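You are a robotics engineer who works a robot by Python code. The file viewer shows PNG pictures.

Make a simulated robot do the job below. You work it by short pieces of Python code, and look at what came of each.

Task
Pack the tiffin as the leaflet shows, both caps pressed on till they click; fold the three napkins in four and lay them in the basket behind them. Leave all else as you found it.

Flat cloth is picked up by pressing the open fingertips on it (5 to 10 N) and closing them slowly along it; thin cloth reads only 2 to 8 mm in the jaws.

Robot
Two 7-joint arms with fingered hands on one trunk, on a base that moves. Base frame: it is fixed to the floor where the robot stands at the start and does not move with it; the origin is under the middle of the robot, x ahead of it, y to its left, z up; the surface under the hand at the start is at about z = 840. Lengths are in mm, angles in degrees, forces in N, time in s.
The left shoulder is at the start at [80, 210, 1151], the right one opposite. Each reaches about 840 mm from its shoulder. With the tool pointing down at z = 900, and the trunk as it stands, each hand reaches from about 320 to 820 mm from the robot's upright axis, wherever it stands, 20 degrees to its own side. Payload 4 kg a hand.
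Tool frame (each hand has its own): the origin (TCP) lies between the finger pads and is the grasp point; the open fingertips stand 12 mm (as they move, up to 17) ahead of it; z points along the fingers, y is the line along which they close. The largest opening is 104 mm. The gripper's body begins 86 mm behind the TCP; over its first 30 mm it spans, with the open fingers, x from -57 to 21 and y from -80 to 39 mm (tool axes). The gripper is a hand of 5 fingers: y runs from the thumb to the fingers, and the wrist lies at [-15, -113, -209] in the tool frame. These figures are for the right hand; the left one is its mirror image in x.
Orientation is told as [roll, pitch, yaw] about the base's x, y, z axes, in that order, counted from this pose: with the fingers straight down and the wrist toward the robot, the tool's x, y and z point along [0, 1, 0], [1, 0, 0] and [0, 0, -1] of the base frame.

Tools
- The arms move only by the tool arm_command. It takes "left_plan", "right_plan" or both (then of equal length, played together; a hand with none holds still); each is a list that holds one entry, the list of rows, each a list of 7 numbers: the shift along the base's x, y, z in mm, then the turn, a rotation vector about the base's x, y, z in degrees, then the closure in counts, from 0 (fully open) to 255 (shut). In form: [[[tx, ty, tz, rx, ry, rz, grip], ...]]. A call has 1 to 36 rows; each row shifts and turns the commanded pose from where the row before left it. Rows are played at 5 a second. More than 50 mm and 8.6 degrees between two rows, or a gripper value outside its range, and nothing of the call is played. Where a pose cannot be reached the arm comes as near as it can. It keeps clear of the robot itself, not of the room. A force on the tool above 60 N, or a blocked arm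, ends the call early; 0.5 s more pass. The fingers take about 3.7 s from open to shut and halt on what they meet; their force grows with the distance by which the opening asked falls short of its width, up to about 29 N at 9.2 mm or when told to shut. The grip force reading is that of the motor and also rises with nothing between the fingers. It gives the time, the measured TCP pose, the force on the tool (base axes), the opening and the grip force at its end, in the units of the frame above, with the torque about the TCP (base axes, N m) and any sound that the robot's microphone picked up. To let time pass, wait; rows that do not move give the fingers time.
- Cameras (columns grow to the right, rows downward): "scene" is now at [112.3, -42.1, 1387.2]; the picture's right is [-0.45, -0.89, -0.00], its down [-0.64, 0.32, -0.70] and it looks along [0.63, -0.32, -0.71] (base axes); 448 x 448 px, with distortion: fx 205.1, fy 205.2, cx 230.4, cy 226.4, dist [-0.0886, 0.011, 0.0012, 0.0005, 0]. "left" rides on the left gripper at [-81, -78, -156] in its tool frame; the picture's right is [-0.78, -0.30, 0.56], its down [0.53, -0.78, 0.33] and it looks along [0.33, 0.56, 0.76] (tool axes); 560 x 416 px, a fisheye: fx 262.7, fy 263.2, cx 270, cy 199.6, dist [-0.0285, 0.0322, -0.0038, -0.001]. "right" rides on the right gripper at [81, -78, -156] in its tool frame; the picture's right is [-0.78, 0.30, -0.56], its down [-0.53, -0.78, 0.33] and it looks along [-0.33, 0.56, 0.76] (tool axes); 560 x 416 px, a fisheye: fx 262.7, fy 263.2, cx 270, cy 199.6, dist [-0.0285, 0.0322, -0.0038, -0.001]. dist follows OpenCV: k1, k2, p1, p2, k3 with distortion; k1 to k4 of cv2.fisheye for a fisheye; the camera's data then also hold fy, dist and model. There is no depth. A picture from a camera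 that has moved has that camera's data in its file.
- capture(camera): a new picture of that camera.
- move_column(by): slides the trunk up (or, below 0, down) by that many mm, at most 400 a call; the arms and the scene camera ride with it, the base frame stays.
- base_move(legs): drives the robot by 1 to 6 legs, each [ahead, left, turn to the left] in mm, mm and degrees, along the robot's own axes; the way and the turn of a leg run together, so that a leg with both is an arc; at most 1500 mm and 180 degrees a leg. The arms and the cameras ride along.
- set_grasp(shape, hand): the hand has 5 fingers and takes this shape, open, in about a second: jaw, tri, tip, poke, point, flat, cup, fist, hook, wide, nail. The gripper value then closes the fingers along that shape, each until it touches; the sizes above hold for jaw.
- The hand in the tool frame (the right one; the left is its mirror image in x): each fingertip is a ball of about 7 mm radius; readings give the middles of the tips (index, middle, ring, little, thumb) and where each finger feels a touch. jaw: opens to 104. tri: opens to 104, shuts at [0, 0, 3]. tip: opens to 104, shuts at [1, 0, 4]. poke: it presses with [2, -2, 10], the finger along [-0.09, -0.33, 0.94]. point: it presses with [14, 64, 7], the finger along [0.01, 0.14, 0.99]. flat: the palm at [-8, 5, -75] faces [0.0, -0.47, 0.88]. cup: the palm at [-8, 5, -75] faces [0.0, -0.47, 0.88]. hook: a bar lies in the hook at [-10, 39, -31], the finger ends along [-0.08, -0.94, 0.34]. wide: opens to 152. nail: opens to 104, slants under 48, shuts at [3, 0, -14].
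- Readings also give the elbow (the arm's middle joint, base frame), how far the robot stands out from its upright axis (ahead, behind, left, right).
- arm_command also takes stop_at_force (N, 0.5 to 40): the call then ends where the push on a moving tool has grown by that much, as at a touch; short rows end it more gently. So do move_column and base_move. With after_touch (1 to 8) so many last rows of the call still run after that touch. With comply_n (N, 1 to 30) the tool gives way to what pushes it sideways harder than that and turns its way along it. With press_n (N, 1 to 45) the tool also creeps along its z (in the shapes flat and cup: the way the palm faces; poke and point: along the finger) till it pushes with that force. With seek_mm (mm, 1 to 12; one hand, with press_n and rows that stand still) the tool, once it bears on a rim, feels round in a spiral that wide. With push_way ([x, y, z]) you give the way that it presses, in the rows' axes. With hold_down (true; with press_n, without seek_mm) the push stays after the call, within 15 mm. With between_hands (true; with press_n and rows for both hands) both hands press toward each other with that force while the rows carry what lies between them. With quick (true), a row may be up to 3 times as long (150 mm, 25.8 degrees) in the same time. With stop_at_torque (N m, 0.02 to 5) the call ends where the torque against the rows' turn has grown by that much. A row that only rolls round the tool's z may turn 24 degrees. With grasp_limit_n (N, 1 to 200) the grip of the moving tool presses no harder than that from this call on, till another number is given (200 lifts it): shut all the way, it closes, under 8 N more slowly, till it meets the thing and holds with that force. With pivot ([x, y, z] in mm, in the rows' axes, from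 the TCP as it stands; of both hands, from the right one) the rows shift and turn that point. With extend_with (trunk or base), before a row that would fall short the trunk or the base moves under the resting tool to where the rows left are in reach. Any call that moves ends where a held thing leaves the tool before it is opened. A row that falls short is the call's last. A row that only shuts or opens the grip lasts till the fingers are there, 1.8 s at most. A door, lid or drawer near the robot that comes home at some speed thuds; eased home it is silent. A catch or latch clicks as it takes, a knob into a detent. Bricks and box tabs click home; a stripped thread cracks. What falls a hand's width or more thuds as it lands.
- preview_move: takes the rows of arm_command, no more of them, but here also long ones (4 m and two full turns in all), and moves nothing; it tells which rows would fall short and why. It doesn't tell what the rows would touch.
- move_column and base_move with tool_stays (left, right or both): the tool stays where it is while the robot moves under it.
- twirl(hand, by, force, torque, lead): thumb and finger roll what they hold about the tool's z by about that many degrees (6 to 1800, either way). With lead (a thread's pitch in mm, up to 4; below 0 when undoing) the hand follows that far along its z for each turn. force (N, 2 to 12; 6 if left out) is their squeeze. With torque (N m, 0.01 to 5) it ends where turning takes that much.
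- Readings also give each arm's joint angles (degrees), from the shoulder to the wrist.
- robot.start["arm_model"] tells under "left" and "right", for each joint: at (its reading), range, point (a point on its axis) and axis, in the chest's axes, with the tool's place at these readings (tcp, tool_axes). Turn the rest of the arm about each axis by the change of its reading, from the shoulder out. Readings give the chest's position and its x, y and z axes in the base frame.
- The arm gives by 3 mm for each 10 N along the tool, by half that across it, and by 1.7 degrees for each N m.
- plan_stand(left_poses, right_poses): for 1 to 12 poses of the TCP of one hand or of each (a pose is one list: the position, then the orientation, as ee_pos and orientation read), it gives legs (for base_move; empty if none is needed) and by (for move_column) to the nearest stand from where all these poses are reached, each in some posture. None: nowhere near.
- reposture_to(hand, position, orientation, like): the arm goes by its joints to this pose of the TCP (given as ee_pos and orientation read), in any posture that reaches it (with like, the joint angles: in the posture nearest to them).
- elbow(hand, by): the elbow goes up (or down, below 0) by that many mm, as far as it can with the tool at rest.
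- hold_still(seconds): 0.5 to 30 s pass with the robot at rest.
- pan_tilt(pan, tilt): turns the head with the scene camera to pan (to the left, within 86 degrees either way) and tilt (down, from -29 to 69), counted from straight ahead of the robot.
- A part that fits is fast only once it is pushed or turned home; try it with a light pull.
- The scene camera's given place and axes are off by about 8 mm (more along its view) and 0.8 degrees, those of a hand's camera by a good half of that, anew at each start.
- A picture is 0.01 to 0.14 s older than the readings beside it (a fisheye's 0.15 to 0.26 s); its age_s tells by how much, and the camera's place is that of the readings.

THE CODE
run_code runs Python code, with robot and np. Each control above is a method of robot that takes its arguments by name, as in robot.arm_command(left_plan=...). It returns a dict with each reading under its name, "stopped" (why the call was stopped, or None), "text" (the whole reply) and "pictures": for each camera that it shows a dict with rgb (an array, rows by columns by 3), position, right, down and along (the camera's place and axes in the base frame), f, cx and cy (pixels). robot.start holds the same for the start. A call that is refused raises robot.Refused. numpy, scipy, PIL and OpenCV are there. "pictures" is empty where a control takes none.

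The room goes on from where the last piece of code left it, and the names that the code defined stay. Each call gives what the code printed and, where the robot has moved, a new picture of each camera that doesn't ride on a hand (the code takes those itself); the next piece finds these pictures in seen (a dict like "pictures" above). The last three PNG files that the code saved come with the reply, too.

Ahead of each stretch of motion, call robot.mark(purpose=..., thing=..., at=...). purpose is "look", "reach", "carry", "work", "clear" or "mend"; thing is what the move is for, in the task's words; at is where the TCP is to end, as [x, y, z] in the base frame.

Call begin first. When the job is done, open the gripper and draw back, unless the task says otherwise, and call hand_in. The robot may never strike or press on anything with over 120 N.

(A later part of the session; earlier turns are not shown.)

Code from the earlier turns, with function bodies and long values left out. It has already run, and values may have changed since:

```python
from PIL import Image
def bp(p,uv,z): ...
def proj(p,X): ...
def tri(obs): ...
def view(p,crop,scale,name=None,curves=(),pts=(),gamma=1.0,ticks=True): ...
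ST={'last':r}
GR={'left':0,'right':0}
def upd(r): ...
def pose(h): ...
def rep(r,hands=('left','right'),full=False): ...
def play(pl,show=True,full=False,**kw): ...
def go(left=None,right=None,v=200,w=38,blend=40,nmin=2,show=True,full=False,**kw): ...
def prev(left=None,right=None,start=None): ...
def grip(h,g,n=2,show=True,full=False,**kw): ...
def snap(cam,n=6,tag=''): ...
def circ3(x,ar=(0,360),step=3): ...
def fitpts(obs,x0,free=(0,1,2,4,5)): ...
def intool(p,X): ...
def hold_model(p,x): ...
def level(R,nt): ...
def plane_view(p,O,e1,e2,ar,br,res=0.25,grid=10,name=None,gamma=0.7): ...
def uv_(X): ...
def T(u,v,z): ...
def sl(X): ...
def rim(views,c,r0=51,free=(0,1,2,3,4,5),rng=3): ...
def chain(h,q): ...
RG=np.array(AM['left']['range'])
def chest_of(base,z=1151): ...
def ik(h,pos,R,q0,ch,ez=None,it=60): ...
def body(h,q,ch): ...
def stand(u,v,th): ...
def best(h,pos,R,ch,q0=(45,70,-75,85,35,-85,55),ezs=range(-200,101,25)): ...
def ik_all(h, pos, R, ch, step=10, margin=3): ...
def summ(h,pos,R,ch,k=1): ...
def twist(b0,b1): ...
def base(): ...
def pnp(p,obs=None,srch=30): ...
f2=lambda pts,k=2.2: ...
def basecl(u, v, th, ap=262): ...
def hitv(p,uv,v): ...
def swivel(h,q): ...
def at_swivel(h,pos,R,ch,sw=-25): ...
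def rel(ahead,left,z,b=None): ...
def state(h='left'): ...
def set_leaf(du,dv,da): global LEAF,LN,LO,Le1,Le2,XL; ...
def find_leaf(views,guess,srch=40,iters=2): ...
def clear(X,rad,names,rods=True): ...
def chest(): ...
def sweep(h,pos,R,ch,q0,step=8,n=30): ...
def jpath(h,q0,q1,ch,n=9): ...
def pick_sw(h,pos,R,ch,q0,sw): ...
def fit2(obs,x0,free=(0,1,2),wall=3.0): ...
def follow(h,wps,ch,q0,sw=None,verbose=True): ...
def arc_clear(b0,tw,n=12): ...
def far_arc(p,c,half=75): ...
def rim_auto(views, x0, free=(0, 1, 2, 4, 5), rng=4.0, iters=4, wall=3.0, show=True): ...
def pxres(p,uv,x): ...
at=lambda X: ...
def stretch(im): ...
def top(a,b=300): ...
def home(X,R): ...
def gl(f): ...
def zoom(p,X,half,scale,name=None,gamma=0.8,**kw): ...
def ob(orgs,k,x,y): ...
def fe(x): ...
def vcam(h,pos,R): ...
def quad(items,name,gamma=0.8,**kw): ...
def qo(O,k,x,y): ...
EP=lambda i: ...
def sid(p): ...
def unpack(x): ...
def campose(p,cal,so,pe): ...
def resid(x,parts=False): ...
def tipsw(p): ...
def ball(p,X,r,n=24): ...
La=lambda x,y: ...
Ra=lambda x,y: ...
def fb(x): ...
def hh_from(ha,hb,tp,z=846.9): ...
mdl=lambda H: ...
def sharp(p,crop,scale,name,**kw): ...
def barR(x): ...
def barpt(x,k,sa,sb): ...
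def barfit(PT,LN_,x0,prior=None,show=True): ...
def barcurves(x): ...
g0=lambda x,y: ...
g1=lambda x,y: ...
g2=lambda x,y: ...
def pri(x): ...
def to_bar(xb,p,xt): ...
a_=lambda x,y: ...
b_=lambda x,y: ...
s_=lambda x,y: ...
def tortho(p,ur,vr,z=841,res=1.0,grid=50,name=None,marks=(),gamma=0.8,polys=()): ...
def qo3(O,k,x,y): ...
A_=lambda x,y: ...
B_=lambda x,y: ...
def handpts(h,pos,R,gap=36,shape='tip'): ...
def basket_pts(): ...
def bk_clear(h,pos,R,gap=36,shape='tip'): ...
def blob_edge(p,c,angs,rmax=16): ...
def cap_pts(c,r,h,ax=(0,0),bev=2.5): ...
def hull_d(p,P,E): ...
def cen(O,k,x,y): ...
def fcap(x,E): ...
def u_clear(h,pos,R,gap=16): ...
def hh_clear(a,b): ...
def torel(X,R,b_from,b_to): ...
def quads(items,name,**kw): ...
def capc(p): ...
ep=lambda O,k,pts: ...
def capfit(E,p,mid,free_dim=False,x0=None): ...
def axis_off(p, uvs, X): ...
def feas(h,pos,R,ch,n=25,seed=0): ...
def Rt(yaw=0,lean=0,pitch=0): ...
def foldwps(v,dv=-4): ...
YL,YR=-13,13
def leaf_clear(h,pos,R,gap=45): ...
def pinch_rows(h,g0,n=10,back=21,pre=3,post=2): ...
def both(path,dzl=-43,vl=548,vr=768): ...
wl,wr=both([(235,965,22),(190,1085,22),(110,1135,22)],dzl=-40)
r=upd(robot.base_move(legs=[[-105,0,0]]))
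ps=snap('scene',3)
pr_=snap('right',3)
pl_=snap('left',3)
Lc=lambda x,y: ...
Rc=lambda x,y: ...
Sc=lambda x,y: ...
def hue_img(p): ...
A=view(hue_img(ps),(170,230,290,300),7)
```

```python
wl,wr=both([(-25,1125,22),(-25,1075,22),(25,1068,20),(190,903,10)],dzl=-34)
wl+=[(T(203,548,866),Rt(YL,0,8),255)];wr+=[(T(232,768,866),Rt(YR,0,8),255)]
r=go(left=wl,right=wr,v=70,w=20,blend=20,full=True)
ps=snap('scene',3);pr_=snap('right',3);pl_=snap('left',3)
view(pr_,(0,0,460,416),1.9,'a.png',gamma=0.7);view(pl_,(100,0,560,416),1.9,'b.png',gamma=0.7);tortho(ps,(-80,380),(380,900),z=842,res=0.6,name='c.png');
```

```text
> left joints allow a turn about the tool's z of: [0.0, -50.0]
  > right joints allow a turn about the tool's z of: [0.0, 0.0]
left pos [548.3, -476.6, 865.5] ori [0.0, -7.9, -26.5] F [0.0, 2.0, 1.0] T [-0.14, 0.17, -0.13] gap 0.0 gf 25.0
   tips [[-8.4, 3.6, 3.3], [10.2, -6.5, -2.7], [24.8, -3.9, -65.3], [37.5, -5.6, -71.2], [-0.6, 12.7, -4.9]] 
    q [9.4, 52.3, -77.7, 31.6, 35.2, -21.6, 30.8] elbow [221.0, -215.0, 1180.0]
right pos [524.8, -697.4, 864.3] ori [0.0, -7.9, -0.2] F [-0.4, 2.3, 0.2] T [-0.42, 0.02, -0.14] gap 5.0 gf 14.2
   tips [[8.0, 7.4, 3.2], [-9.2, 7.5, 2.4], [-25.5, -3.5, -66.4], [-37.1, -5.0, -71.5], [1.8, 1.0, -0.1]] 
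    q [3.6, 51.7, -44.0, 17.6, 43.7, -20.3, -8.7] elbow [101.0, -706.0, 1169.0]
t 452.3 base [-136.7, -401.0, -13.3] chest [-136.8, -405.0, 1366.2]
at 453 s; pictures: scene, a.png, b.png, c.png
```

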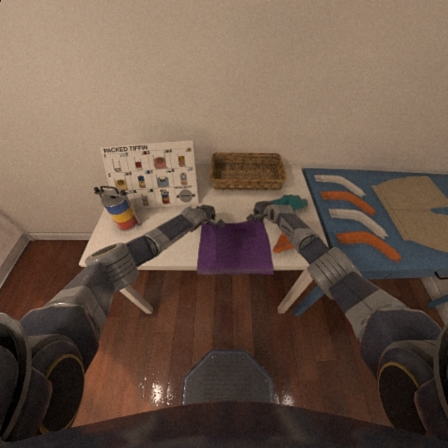

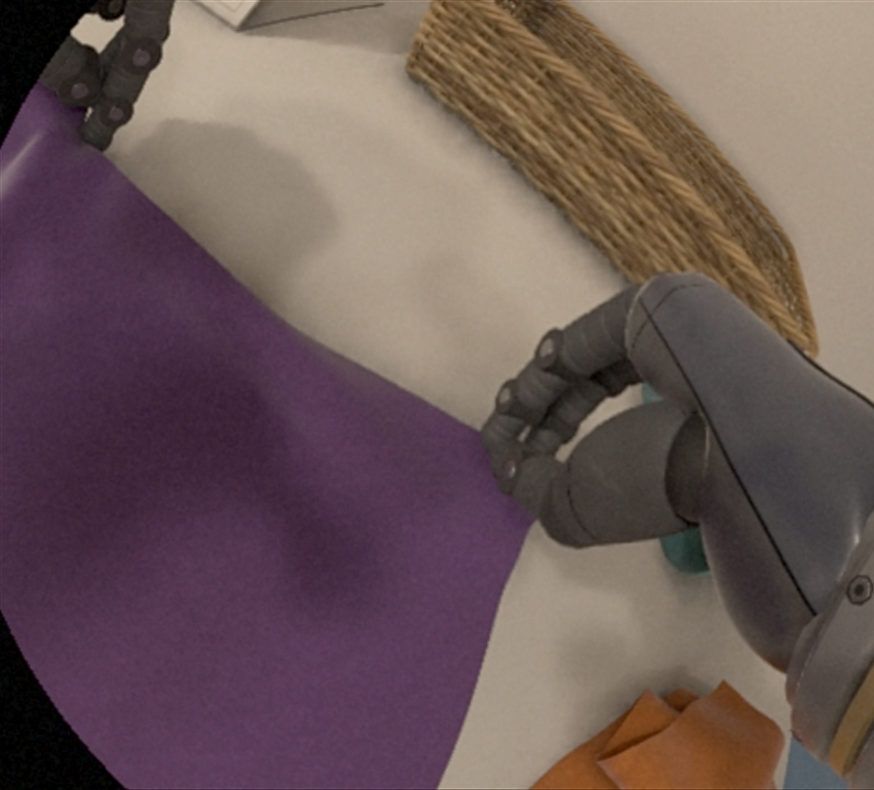

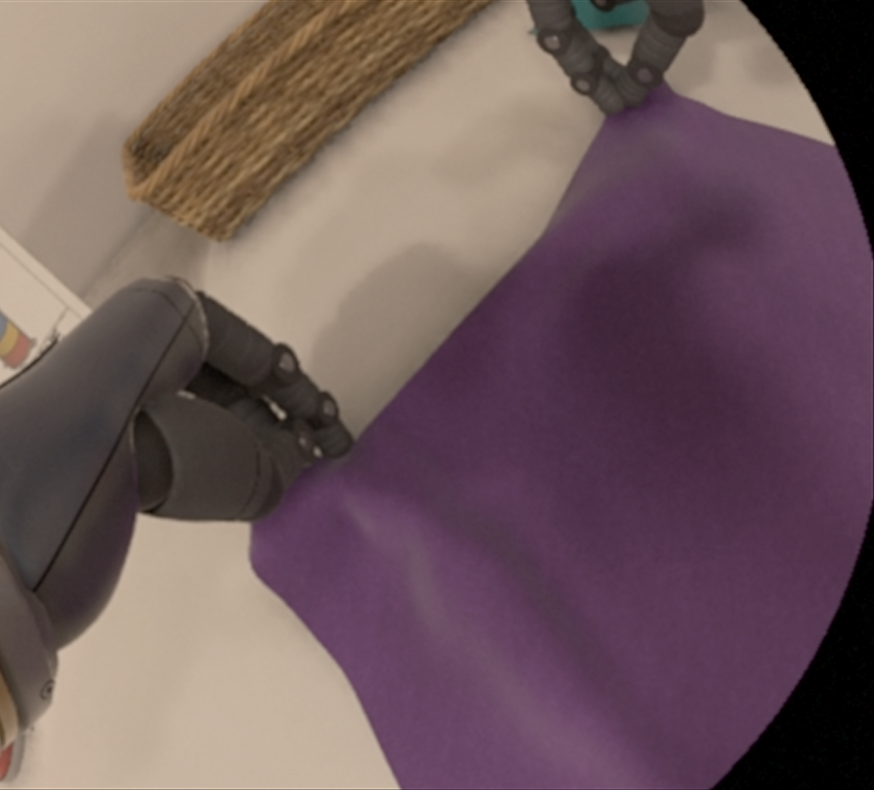

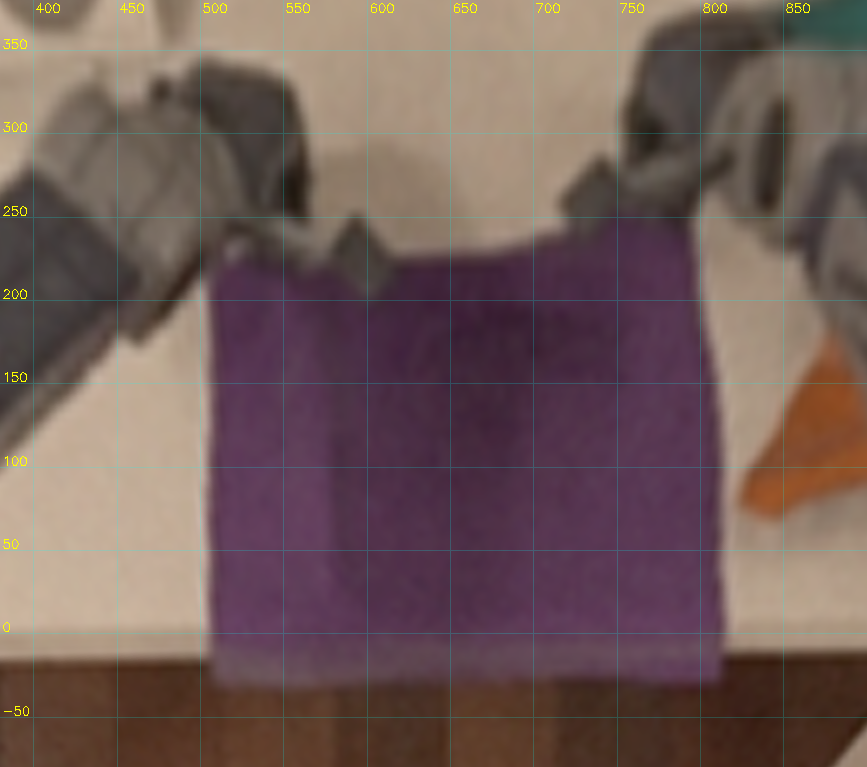

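```python
r=go(left=[(T(218,546,866),Rt(YL,0,16),255)],right=[(T(246,768,865),Rt(YR,0,16),255)],v=40,w=15)
robot.mark(purpose='clear',thing='purple napkin, far edge',at=[float(v) for v in T(200,780,960)])
r=play({'left':[[0,0,1.5,0,0,0,g] for g in (235,215,195,175)],'right':[[0,0,1.5,0,0,0,g] for g in (235,215,195,175)]},full=True)
r=go(left=[(T(215,544,905),Rt(YL,0,18),150),(T(120,535,1060),Rt(YL,0,28),110)],right=[(T(243,770,905),Rt(YR,0,18),150),(T(120,785,1060),Rt(YR,0,28),110)],v=150,blend=30)
ps=snap('scene',3);pr_=snap('right',3);pl_=snap('left',3)
view(pr_,(0,0,460,416),1.9,'a.png',gamma=0.7);view(pl_,(100,0,560,416),1.9,'b.png',gamma=0.7);tortho(ps,(-80,380),(380,900),z=842,res=0.6,name='c.png');
```

```text
> left joints allow a turn about the tool's z of: [0.0, -50.0]
  > right joints allow a turn about the tool's z of: [0.0, 0.0]
left pos [561.8, -478.2, 865.7] ori [-0.1, -16.2, -26.3] F [-0.6, 2.5, 0.2] T [-0.32, 0.12, -0.06] gap 0.0 gf 25.0
right pos [538.0, -699.2, 865.9] ori [0.2, -16.1, -0.6] F [-0.2, 3.2, -0.3] T [-0.38, -0.1, -0.18] gap 5.0 gf 13.9
t 454.7 base [-136.7, -401.0, -13.3] chest [-136.7, -404.9, 1366.2]
  > left joints allow a turn about the tool's z of: [0.0, -60.0]
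  > right joints allow a turn about the tool's z of: [0.0, 0.0]
left pos [561.3, -477.8, 871.4] ori [-0.1, -16.1, -26.3] F [-0.7, 2.6, -0.7] T [-0.36, -0.05, -0.26] gap 32.5 gf 0.0
   tips [[-9.4, 23.0, 4.3], [9.4, 24.9, 4.2], [25.5, -6.6, -56.9], [36.3, -7.8, -61.8], [-0.4, -26.1, 3.4]] 
    q [10.6, 48.0, -70.7, 32.7, 14.0, -14.5, 42.7] elbow [204.0, -210.0, 1161.0]
right pos [537.8, -699.5, 872.0] ori [0.1, -16.1, -0.6] F [-0.9, 3.1, -0.8] T [-0.46, -0.12, -0.22] gap 33.0 gf 0.0
   tips [[8.6, 23.4, 3.6], [-8.3, 24.0, 4.1], [-25.0, -7.1, -54.8], [-36.6, -8.0, -62.5], [0.5, -24.5, 3.7]] 
    q [4.9, 48.8, -42.3, 20.0, 46.0, -11.6, -13.4] elbow [89.0, -707.0, 1158.0]
t 456.0 base [-136.7, -401.0, -13.3] chest [-136.6, -404.9, 1366.2]
  > left joints allow a turn about the tool's z of: [330.0, -170.0]
  > right joints allow a turn about the tool's z of: [190.0, -200.0]
left pos [470.6, -444.3, 1061.5] ori [0.2, -27.7, -26.5] F [0.5, 2.7, 0.7] T [-0.17, 0.23, -0.24] gap 58.5 gf 0.0
right pos [412.0, -687.3, 1059.5] ori [-0.2, -28.0, -0.5] F [0.4, 1.8, 1.4] T [-0.25, 0.32, 0.18] gap 57.1 gf 0.0
t 459.5 base [-136.7, -401.0, -13.3] chest [-138.0, -404.5, 1366.6]
at 459 s; pictures: scene, a.png, b.png, c.png
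```

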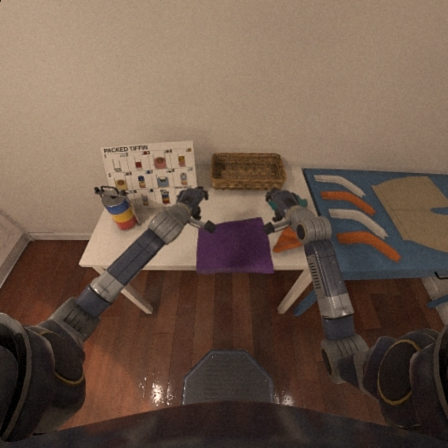

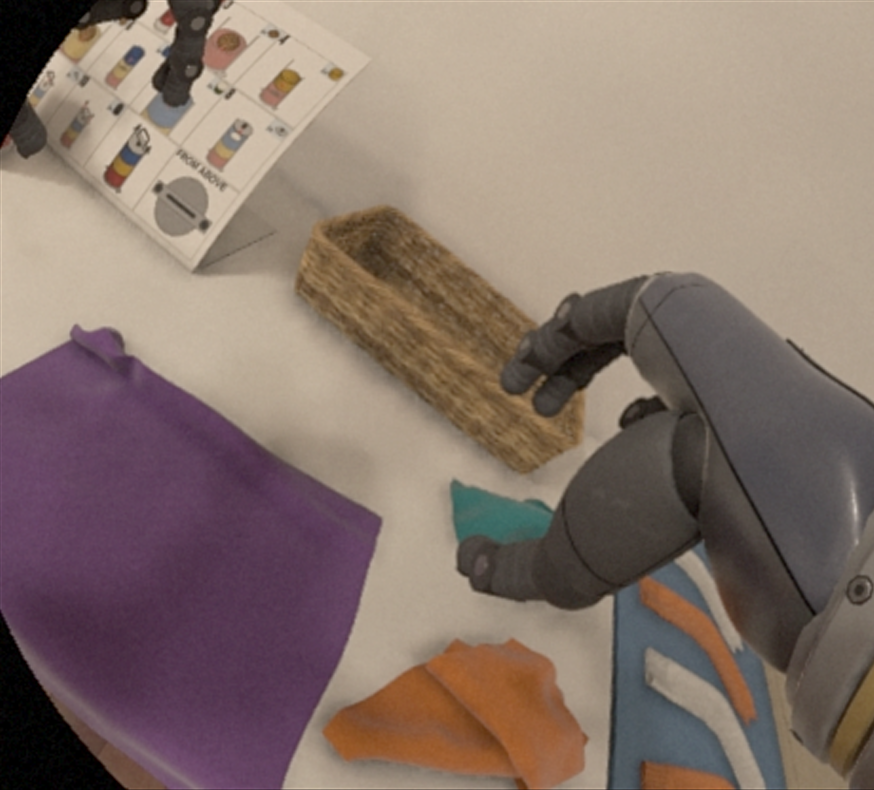

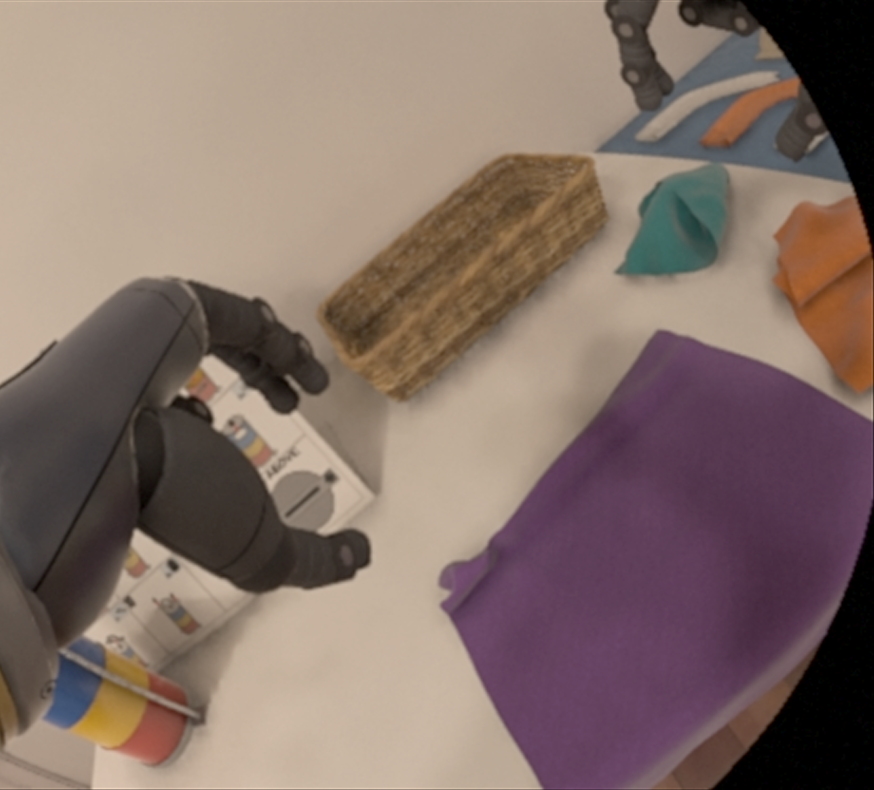

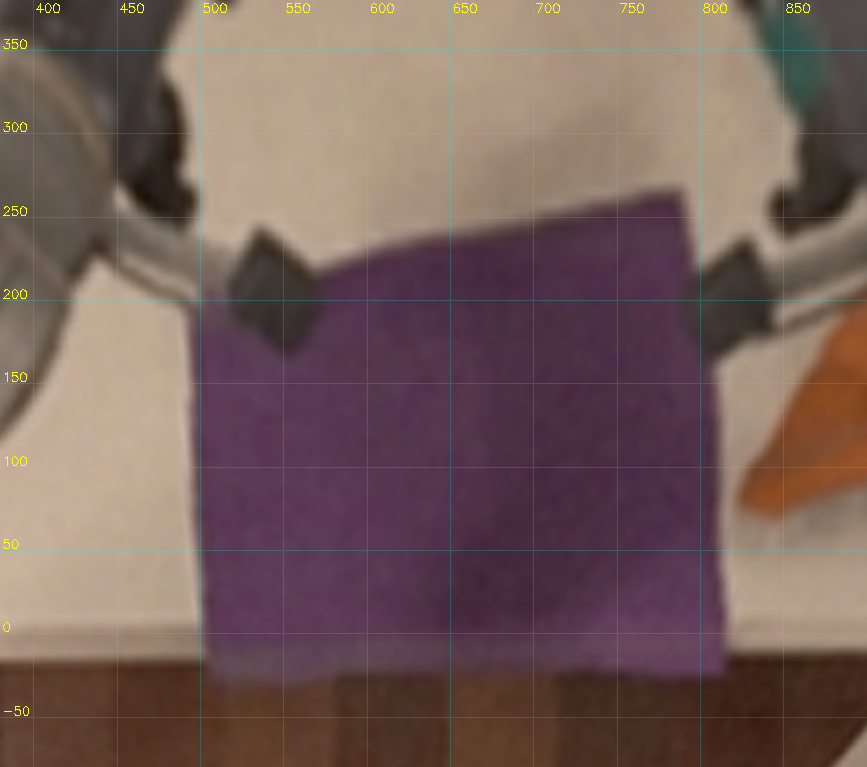

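```python
import inspect
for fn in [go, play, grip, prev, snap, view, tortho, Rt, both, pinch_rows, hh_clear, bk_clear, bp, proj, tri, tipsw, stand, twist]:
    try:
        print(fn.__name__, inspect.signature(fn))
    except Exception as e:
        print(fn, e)
ps=snap('scene',2)
pl=snap('left',2); pr=snap('right',2)
view(ps,None,2,'s.png')
view(pl,None,2,'l.png')
view(pr,None,2,'r.png')
print(base(), pose('left'), pose('right'), GR)
```

```text
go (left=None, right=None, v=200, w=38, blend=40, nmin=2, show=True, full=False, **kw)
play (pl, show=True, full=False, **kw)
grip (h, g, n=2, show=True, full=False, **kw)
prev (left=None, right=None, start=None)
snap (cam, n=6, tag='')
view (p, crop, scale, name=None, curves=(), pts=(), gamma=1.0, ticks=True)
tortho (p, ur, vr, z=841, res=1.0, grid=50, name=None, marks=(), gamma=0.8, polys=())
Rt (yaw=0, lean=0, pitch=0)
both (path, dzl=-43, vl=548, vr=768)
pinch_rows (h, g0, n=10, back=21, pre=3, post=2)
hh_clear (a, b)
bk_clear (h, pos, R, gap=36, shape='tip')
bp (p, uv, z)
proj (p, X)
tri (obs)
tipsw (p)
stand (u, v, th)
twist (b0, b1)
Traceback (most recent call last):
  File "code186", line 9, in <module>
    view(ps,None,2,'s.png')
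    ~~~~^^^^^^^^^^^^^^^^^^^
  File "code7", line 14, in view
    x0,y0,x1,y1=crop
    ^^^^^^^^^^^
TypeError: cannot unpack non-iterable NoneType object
at 459 s; pictures: none, as the robot has not moved
```

```python
view(ps,(0,0,448,448),2,'s.png')
view(pl,(0,0,560,416),2,'l.png')
view(pr,(0,0,560,416),2,'r.png')
print(base(), pose('left'), pose('right'), GR)
```

```text
[-136.7 -401.   -13.3] (array([ 470.6, -444.3, 1061.5]), array([[ 0.4,  0.8,  0.4],
       [ 0.9, -0.4, -0.2],
       [ 0. ,  0.5, -0.9]])) (array([ 412. , -687.3, 1059.5]), array([[ 0. ,  0.9,  0.5],
       [ 1. , -0. , -0. ],
       [-0. ,  0.5, -0.9]])) {'left': 110.0, 'right': 110.0}
at 459 s; pictures: s.png, l.png, r.png
```

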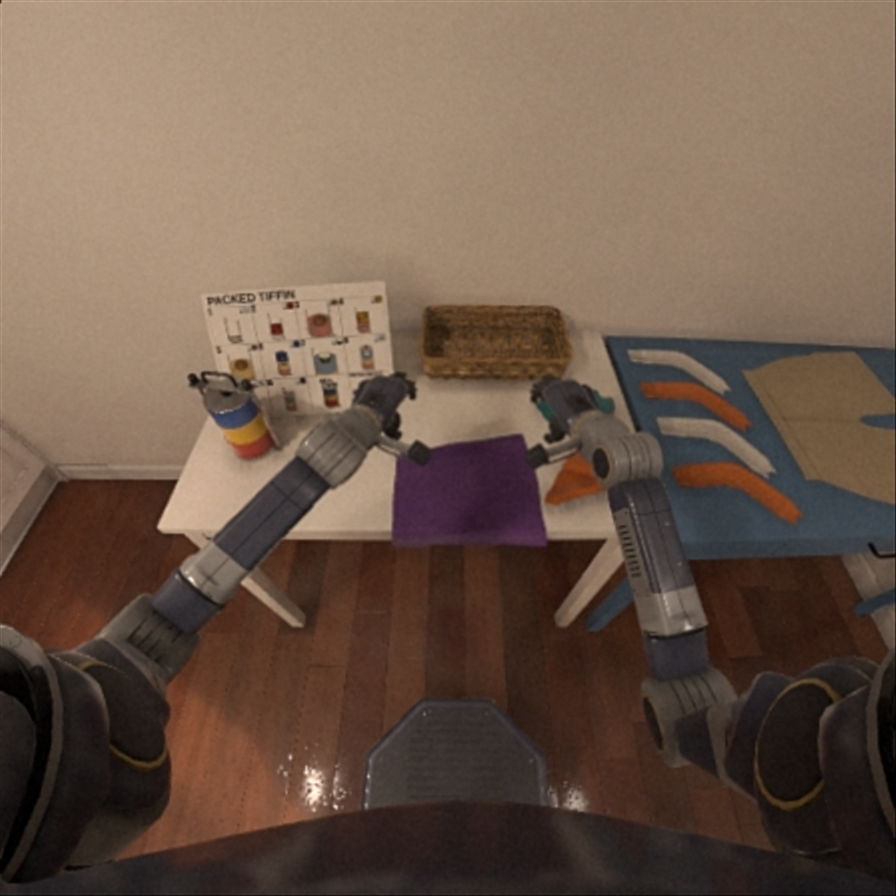

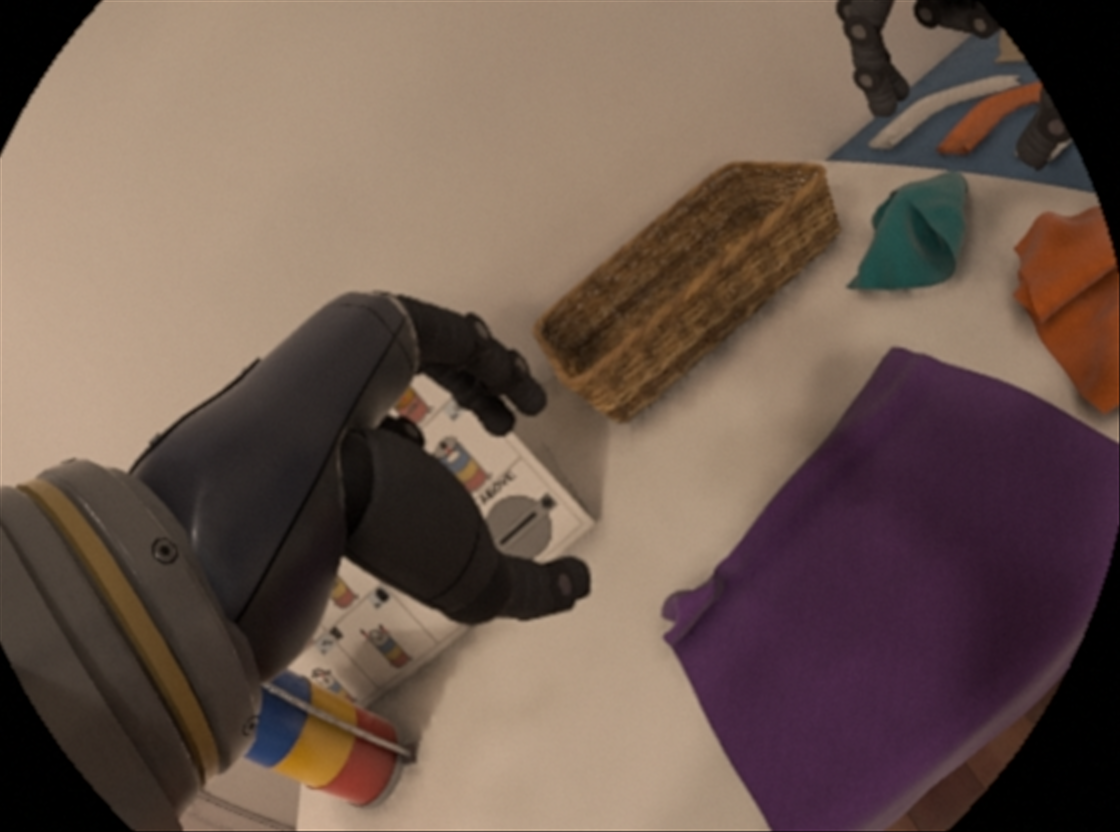

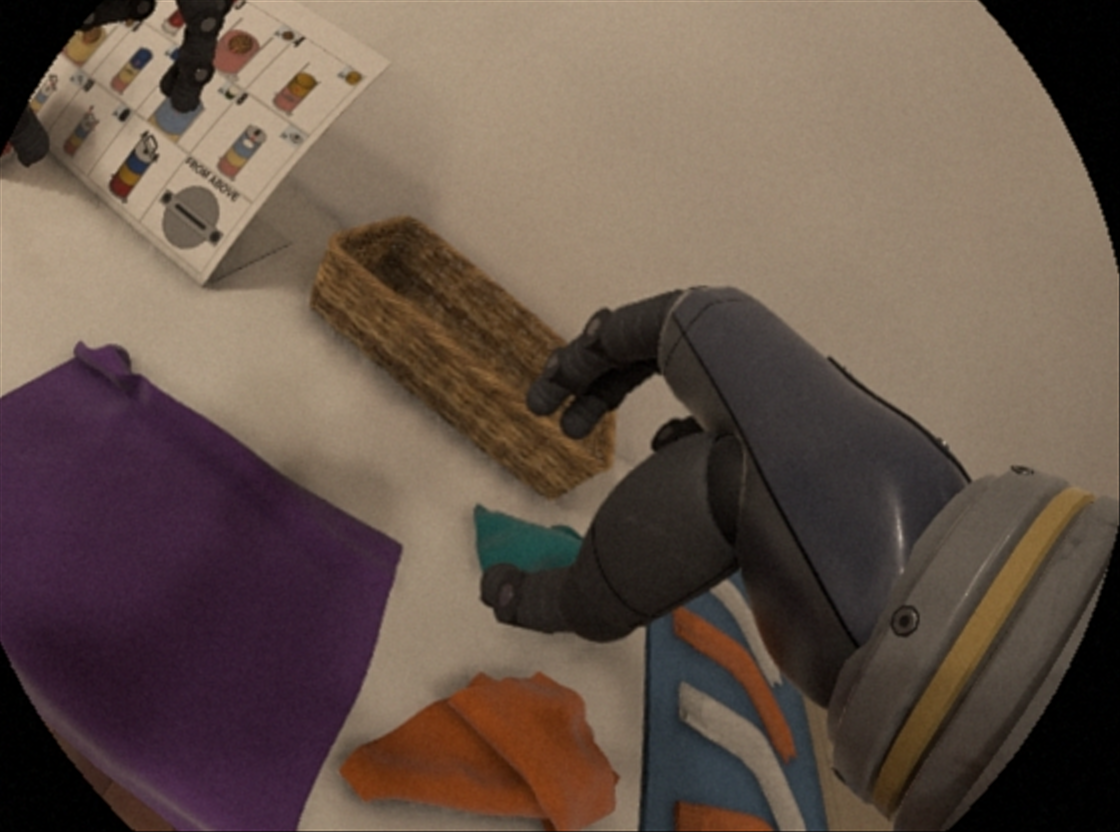

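```python
ps=snap('scene',6)
edge=[T(2.5+(v-480)*(4.5/320),v,841) for v in np.linspace(450,880,20)]
view(ps,(185,205,290,285),10,'s.png',curves=[edge])
print(ps['position'], uv_(ps['position']))
```

```text
[ -29.6 -424.2 1599.7] [-370.   631.1 1599.7]
at 459 s; pictures: s.png
```

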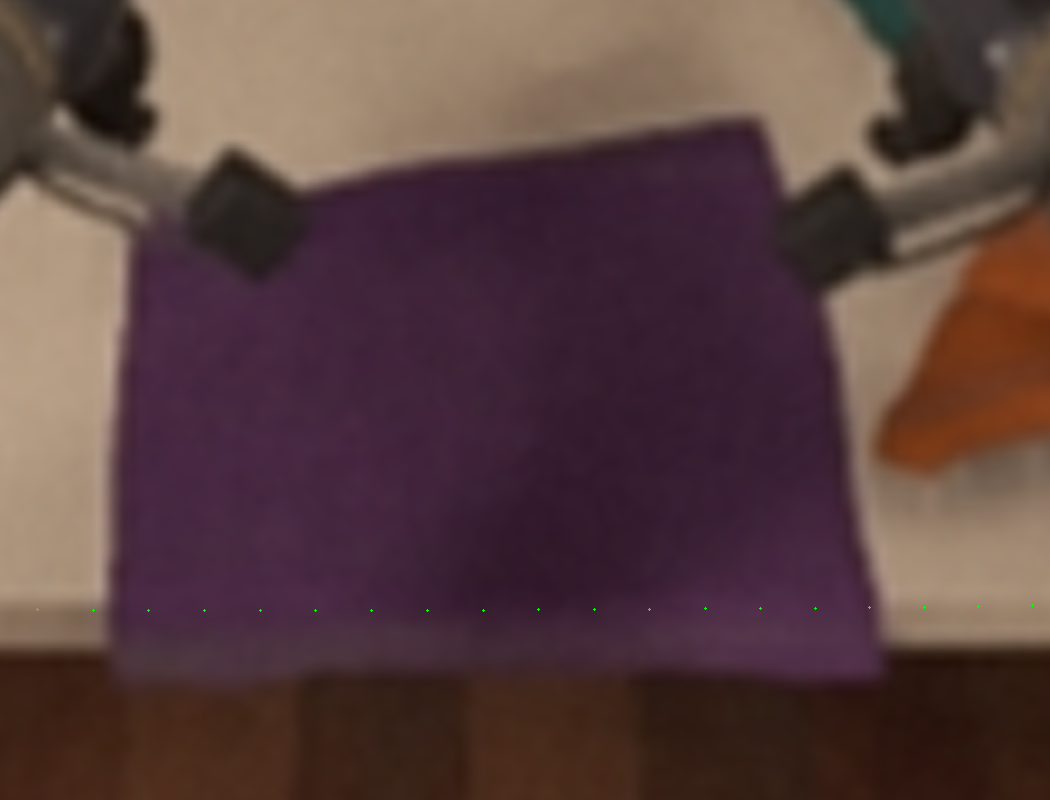

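```python
print(RG)
print(chest())
def margin(q): return float(np.min(np.minimum(q-RG[:,0],RG[:,1]-q)))
def chk(h,pos,R,ch,n=8):
    s=feas(h,pos,R,ch,n)
    return round(max([margin(q) for q in s])) if s else None
import time; t0=time.time()
for bu in (-480,-560):
  b=stand(bu,633,0)
  for z in (1366,1260,1160):
    ch=chest_of(b,z); out=[]
    for (u,zz,p) in ((-50,850,60),(-8,840,60),(-8,840,45),(0,1170,45),(0,1170,30),(140,1002,45)):
        out.append((chk('left',T(u,524,zz),Rt(-13,0,p),ch,4),chk('right',T(u,795,zz),Rt(13,0,p),ch,4)))
    print(bu,z,out,round(time.time()-t0))
```

```text
[[-107.  107.]
 [ -66.  124.]
 [-147.  147.]
 [   2.  147.]
 [-164.  164.]
 [-115.  115.]
 [-172.  172.]]
(array([-138. , -404.5, 1366.6]), array([[ 1. ,  0.2,  0. ],
       [-0.2,  1. , -0. ],
       [-0. , -0. ,  1. ]]))
-480 1366 [(49, 21), (29, 40), (24, 32), (18, 18), (18, 17), (68, 46)] 1
-480 1260 [(30, 34), (44, 31), (38, 36), (11, 10), (16, 15), (52, 51)] 1
-480 1160 [(23, 26), (32, 33), (34, 33), (13, 13), (23, 23), (42, 42)] 2
-560 1366 [(6, 31), (2, None), (None, 44), (33, 33), (34, 33), (58, 58)] 3
-560 1260 [(47, 28), (21, 20), (50, 36), (27, 26), (32, 32), (70, 70)] 3
-560 1160 [(40, 32), (42, 31), (43, 32), (29, 28), (35, 35), (61, 61)] 3
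at 459 s; pictures: none, as the robot has not moved
```

```python
Lw=[(T(-20,528,1000),Rt(-13,0,45),110),(T(-55,524,868),Rt(-13,0,55),110)]
Rw=[(T(-20,792,1000),Rt(13,0,45),110),(T(-55,795,868),Rt(13,0,55),110)]
r=prev(left=Lw,right=Rw)
print(hh_clear((Lw[-1][0],Lw[-1][1]),(Rw[-1][0],Rw[-1][1])))
if 'short' not in r['text'] or 'No row' in r['text'] or 'no row' in r['text']:
    robot.mark(purpose='reach',thing='purple napkin, near corners',at=list(map(float,T(-8,660,842))))
    go(left=Lw,right=Rw,v=200,blend=60,full=True)
    pl=snap('left',3); pr=snap('right',3)
    view(pl,(0,0,560,416),2,'l.png',curves=[edge]); view(pr,(0,0,560,416),2,'r.png',curves=[edge])
```

```text
every row is in reach
left fingertips at the last pose, as now bent (base frame): [[318.0, -412.0, 895.0], [326.0, -397.0, 895.0], [268.0, -349.0, 893.0], [268.0, -336.0, 896.0], [285.0, -385.0, 835.0]]
right fingertips at the last pose, as now bent (base frame): [[263.0, -648.0, 895.0], [263.0, -666.0, 895.0], [190.0, -682.0, 894.0], [183.0, -693.0, 897.0], [220.0, -657.0, 836.0]]
133
  > left joints allow a turn about the tool's z of: [100.0, -160.0]
  > right joints allow a turn about the tool's z of: [190.0, -110.0]
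left pos [300.2, -394.1, 868.4] ori [-0.2, -55.3, -26.2] F [-0.9, 3.5, 3.2] T [0.16, 0.64, -0.16] gap 58.7 gf 0.1
   tips [[-9.1, 36.0, 2.7], [8.3, 36.2, 3.4], [25.0, -6.7, -55.3], [36.3, -7.8, -61.8], [-0.3, -37.5, 3.5]] 
    q [-38.4, -18.0, 11.2, 63.9, 20.6, 47.2, -11.3] elbow [-87.0, -133.0, 1087.0]
right pos [238.0, -656.6, 868.0] ori [-0.2, -54.9, -0.2] F [0.8, 3.5, 1.6] T [-0.2, 0.23, -0.05] gap 57.1 gf 0.1
   tips [[8.8, 36.5, 3.7], [-8.5, 35.6, 3.2], [-25.0, -7.1, -54.8], [-36.6, -8.0, -62.5], [0.1, -37.7, 2.7]] 
    q [52.8, -20.5, -19.3, 64.5, 120.7, -59.2, -147.1] elbow [-168.0, -517.0, 1092.0]
t 463.6 base [-136.7, -401.0, -13.3] chest [-140.0, -403.8, 1366.6]
at 464 s; pictures: scene, l.png, r.png
```

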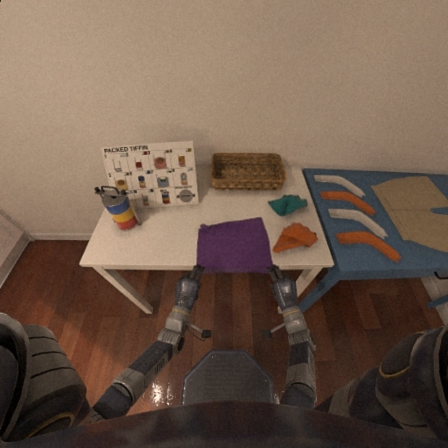

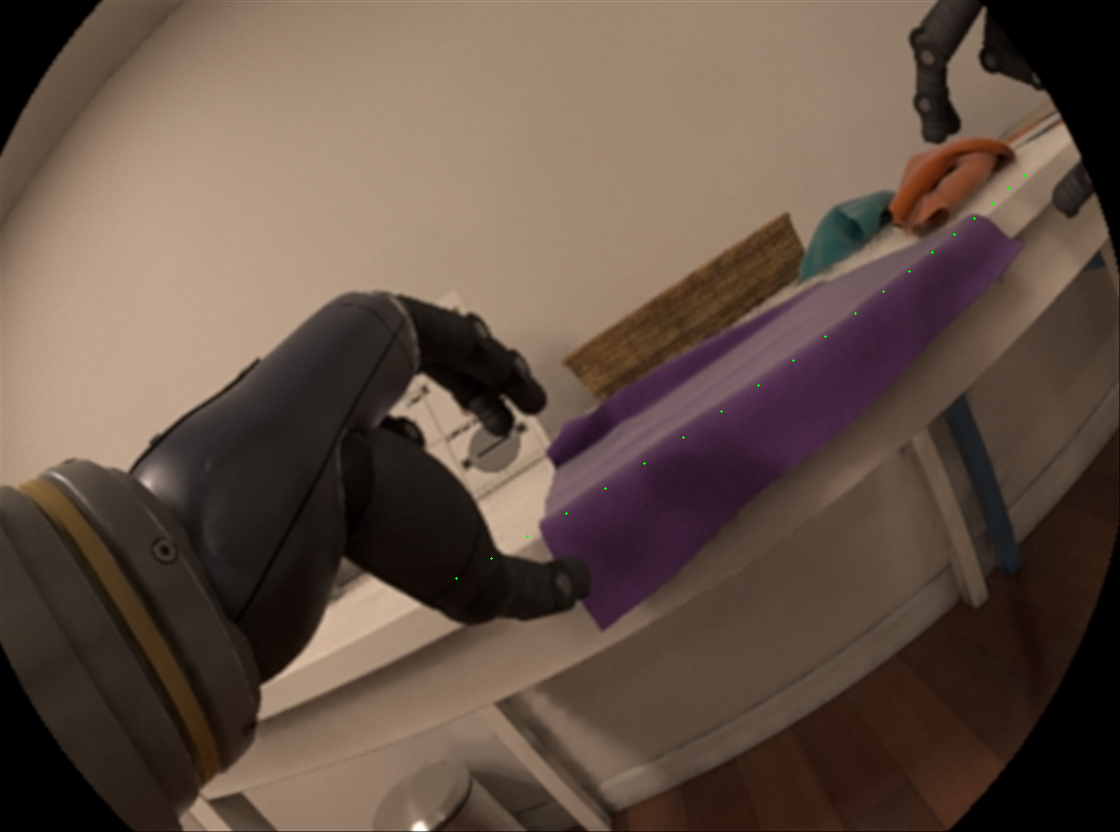

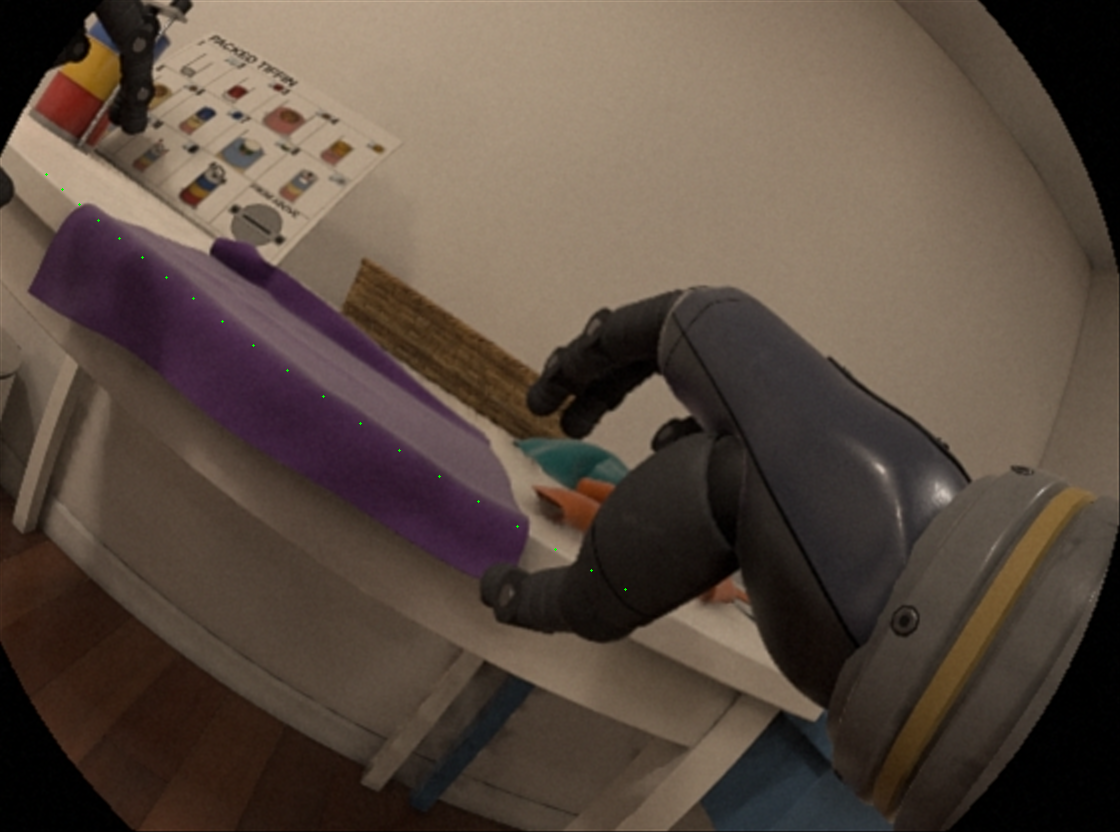

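```python
ps=snap('scene',4)
def tr(*obs):
    r=tri(list(obs)); 
    return (np.round(uv_(r[0]),1),r[1]) if isinstance(r,tuple) else np.round(uv_(r),1)
print('L corner',tr((pl,(302,314.5)),(pr,(14.5,145.5))))
print('L corner+scene',tr((pl,(302,314.5)),(pr,(14.5,145.5)),(ps,(185+11.2,205+68.0))))
print('R corner',tr((pl,(510,120.5)),(ps,(185+88.4,205+67.8))))
print('L shoulder',tr((pl,(270.5,262)),(pr,(43,102))))
def onu(p,px,u0):
    # intersect pixel ray with plane u=u0
    A=np.array(uv_(bp(p,px,700.)));B=np.array(uv_(p['position']))
    if abs(A[0]-B[0])<1e-6: return None
    t=(u0-B[0])/(A[0]-B[0]); return np.round(B+t*(A-B),1)
print('lip bottom L',onu(pl,(130,360),2),onu(pl,(200,332),2),' R',onu(pr,(330,325),7),onu(pr,(380,348),7))
print('apron bottom',[onu(pl,(240,352),u) for u in (15,25,35)],[onu(pr,(240,328),u) for u in (20,30,40)])
view(pl,(230,200,400,340),6,'l.png',curves=[edge],gamma=0.7); view(pr,(180,200,330,330),6,'r.png',curves=[edge],gamma=0.7)
view(pr,(0,70,150,200),6,'r2.png',curves=[edge],gamma=0.7)
```

```text
L corner (array([-11.1, 503.8, 783.6]), [array([-0.4, -0.6]), array([-0.4,  0.5])])
L corner+scene (array([ -2.9, 498. , 780.4]), [array([-3.6,  0.6]), array([1.1, 1.2]), array([0.4, 0.3])])
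R corner (array([-13.4, 820. , 816.8]), [array([ 0.5, -0.2]), array([-0.1, -0.1])])
L shoulder (array([ -2. , 505.9, 844.1]), [array([-0.2, -0.4]), array([-0.2,  0.3])])
lip bottom L [  2.  247.4 815.8] [  2.  386.7 812.5]  R [  7.  921.4 820.2] [   7.  1009.6  820.9]
apron bottom [array([ 15. , 404.9, 762.3]), array([ 25. , 398.7, 757.4]), array([ 35. , 392.4, 752.5])] [array([ 20. , 840.8, 761.4]), array([ 30. , 844.1, 756.3]), array([ 40. , 847.3, 751.1])]
at 464 s; pictures: l.png, r.png, r2.png
```

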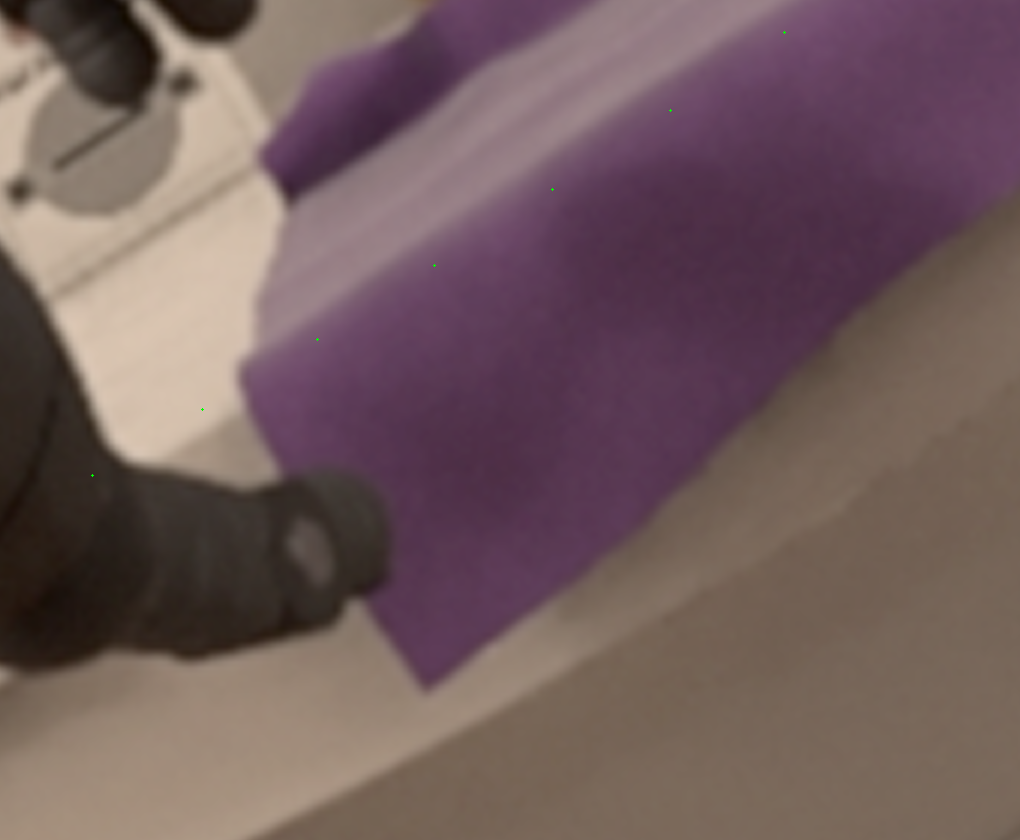

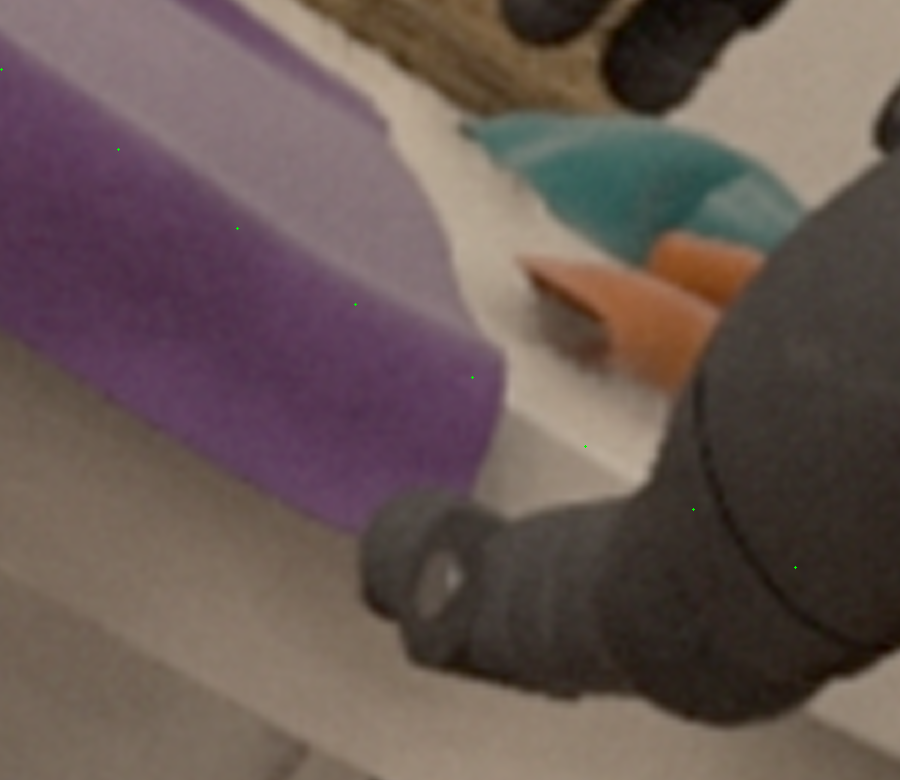

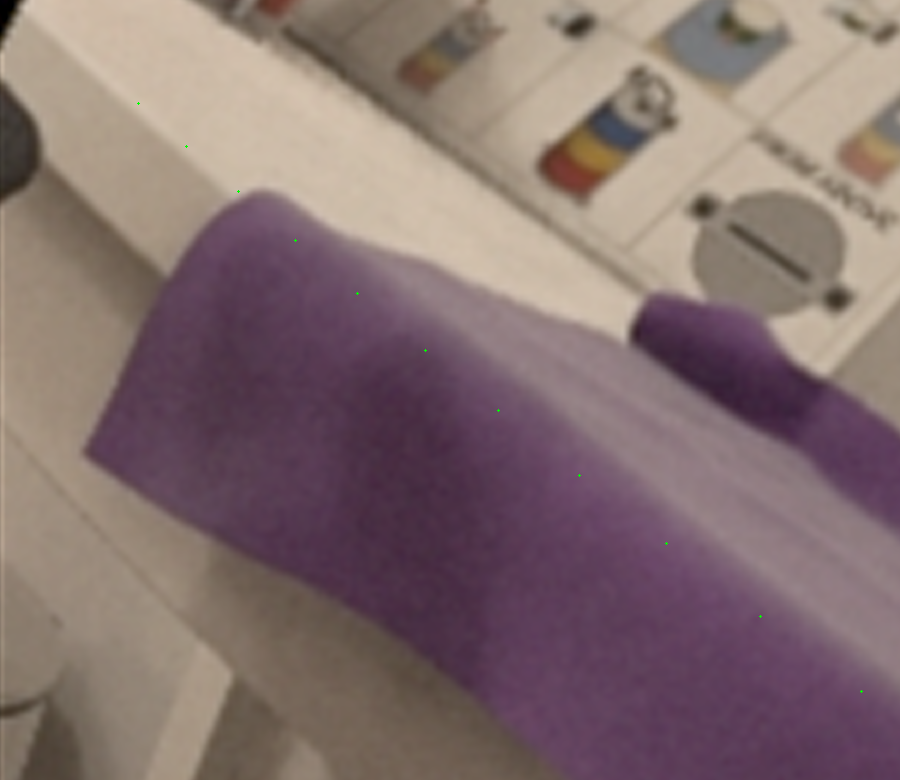

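```python
def cont(h,wps,ch,q0):
    q=np.array(q0,float);out=[]
    for X,R in wps:
        q,e=ik(h,X,R,q,ch,None,80)
        if e>1: out.append(None);continue
        ss=sweep(h,X,R,ch,q,8,10)
        q=max(ss,key=margin) if ss else q
        out.append(round(margin(q)))
    return out,np.round(q)
qL=[-38.4, -18.0, 11.2, 63.9, 20.6, 47.2, -11.3]; qR=[52.8, -20.5, -19.3, 64.5, 120.7, -59.2, -147.1]
print([k for k in ST.keys()] if isinstance(ST,dict) else type(ST))
keys=((-50,850,60),(15,816,75),(-36,816,65),(-10,1000,60),(-10,1170,50),(140,1002,50),(-15,850,60))
for bu in (-480,-540):
  b=stand(bu,633,0)
  for z in (1366,1290,1220,1150):
    ch=chest_of(b,z)
    print(bu,z,cont('left',[(T(u,524,zz),Rt(-13,0,p)) for u,zz,p in keys],ch,qL)[0],cont('right',[(T(u,797,zz),Rt(13,0,p)) for u,zz,p in keys],ch,qR)[0])
# apron: where it meets the legs
print(tr((pl,(248,352)),(pr,(36,179))))
for g in (0,20,40,60,80,110): print(g, end=' ')
```

```text
['last']
-480 1366 [49, None, 20, 3, 19, 46, 14] [21, None, None, 42, 18, None, 19]
-480 1290 [44, 31, 53, 41, 10, 58, 50] [34, None, 24, 41, 10, 57, 34]
-480 1220 [38, 56, 45, 28, 7, 48, 45] [37, 23, 35, 28, 7, 47, None]
-480 1150 [35, 53, 40, 17, 10, 42, 42] [34, 33, 38, 17, None, None, 41]
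-540 1366 [42, None, 2, 56, 28, 61, 36] [15, None, None, None, None, None, None]
-540 1290 [54, 15, 48, 48, 22, 71, 60] [32, 7, None, 48, 21, 71, 22]
-540 1220 [49, 49, 55, 36, None, None, 23] [43, None, 32, 36, 19, 61, 17]
-540 1150 [45, 64, 51, 27, 21, 56, 50] [45, 23, 43, 27, 21, 55, 18]
(array([501.9, 124.6, 508.4]), [array([0.5, 0.8]), array([ 0.5, -0.7])])
0 20 40 60 80 110 def ik(h,pos,R,q0,ch,ez=None,it=60):
    c,Rb=ch;pt=Rb.T@(np.array(pos)-c);Rt_=Rb.T@R;q=np.array(q0,float)
    for k in range(it):
        p,Rq,pts,axs=chain(h,q)
        e=np.r_[pt-p,200*Ro.from_matrix(Rt_@Rq.T).as_rotvec()]
        J=np.vstack([np.cross(axs,p-pts).T,200*axs.T])
        if ez is not None:
            Je=np.zeros(7);Je[:3]=np.cross(axs[:3],pts[3]-pts[:3])[:,2]
            J=np.vstack([J,0.3*Je]);e=np.r_[e,0.3*(ez-c[2]-pts[3][2])]
        if np.linalg.norm(e)<0.05: break
        dq=np.degrees(J.T@np.linalg.solve(J@J.T+25*np.eye(len(e)),e));dq*=min(1,15/np.abs(dq).max())
        q=np.clip(q+dq,RG[:,0]+2,RG[:,1]-2)
    p,Rq,pts,axs=chain(h,q)
    return q,np.linalg.norm(e[:6])

at 464 s; pictures: none, as the robot has not moved
```

```python
robot.mark(purpose='reach',thing='purple napkin, near corners',at=list(map(float,T(-20,660,830))))
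r=upd(robot.move_column(by=-165,tool_stays='both')); rep(r,['left','right'],True)
keys=((-30,816,75),(15,816,75),(-36,816,65),(-10,1000,55),(0,1170,42),(140,1002,50),(-15,850,60))
r=prev(left=[(T(u,524,zz),Rt(-13,0,p)) for u,zz,p in keys],right=[(T(u,797,zz),Rt(13,0,p)) for u,zz,p in keys])
```

```text
> right hand out of reach, approached as far as the arm can: row 1
left pos [300.7, -393.4, 868.1] ori [-0.2, -55.1, -26.2] F [-0.9, 4.0, 2.5] T [0.09, 0.53, -0.3] gap 58.7 gf 0.1
   tips [[-9.1, 36.0, 2.7], [8.3, 36.2, 3.4], [25.0, -6.7, -55.3], [36.3, -7.8, -61.8], [-0.3, -37.5, 3.5]] 
    q [-37.1, -23.1, 10.0, 76.8, 23.9, 39.7, -15.3] elbow [-104.0, -116.0, 1054.0]
right pos [238.5, -656.2, 868.1] ori [-0.1, -54.8, -0.2] F [-1.1, 2.6, -0.4] T [-0.21, -0.1, -0.06] gap 57.1 gf 0.1
   tips [[8.8, 36.5, 3.7], [-8.5, 35.6, 3.2], [-25.0, -7.1, -54.8], [-36.6, -8.0, -62.5], [0.1, -37.7, 2.7]] 
    q [49.1, -25.4, -16.9, 77.4, 116.7, -54.5, -139.4] elbow [-185.0, -500.0, 1060.0]
t 465.0 base [-136.7, -401.0, -13.3] chest [-140.2, -403.7, 1322.6]
every row is in reach
left fingertips at the last pose, as now bent (base frame): [[356.0, -420.0, 879.0], [364.0, -405.0, 879.0], [306.0, -357.0, 871.0], [305.0, -345.0, 873.0], [327.0, -396.0, 816.0]]
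right fingertips at the last pose, as now bent (base frame): [[299.0, -660.0, 879.0], [299.0, -678.0, 879.0], [226.0, -693.0, 871.0], [220.0, -704.0, 873.0], [262.0, -668.0, 816.0]]
at 465 s; pictures: scene
```

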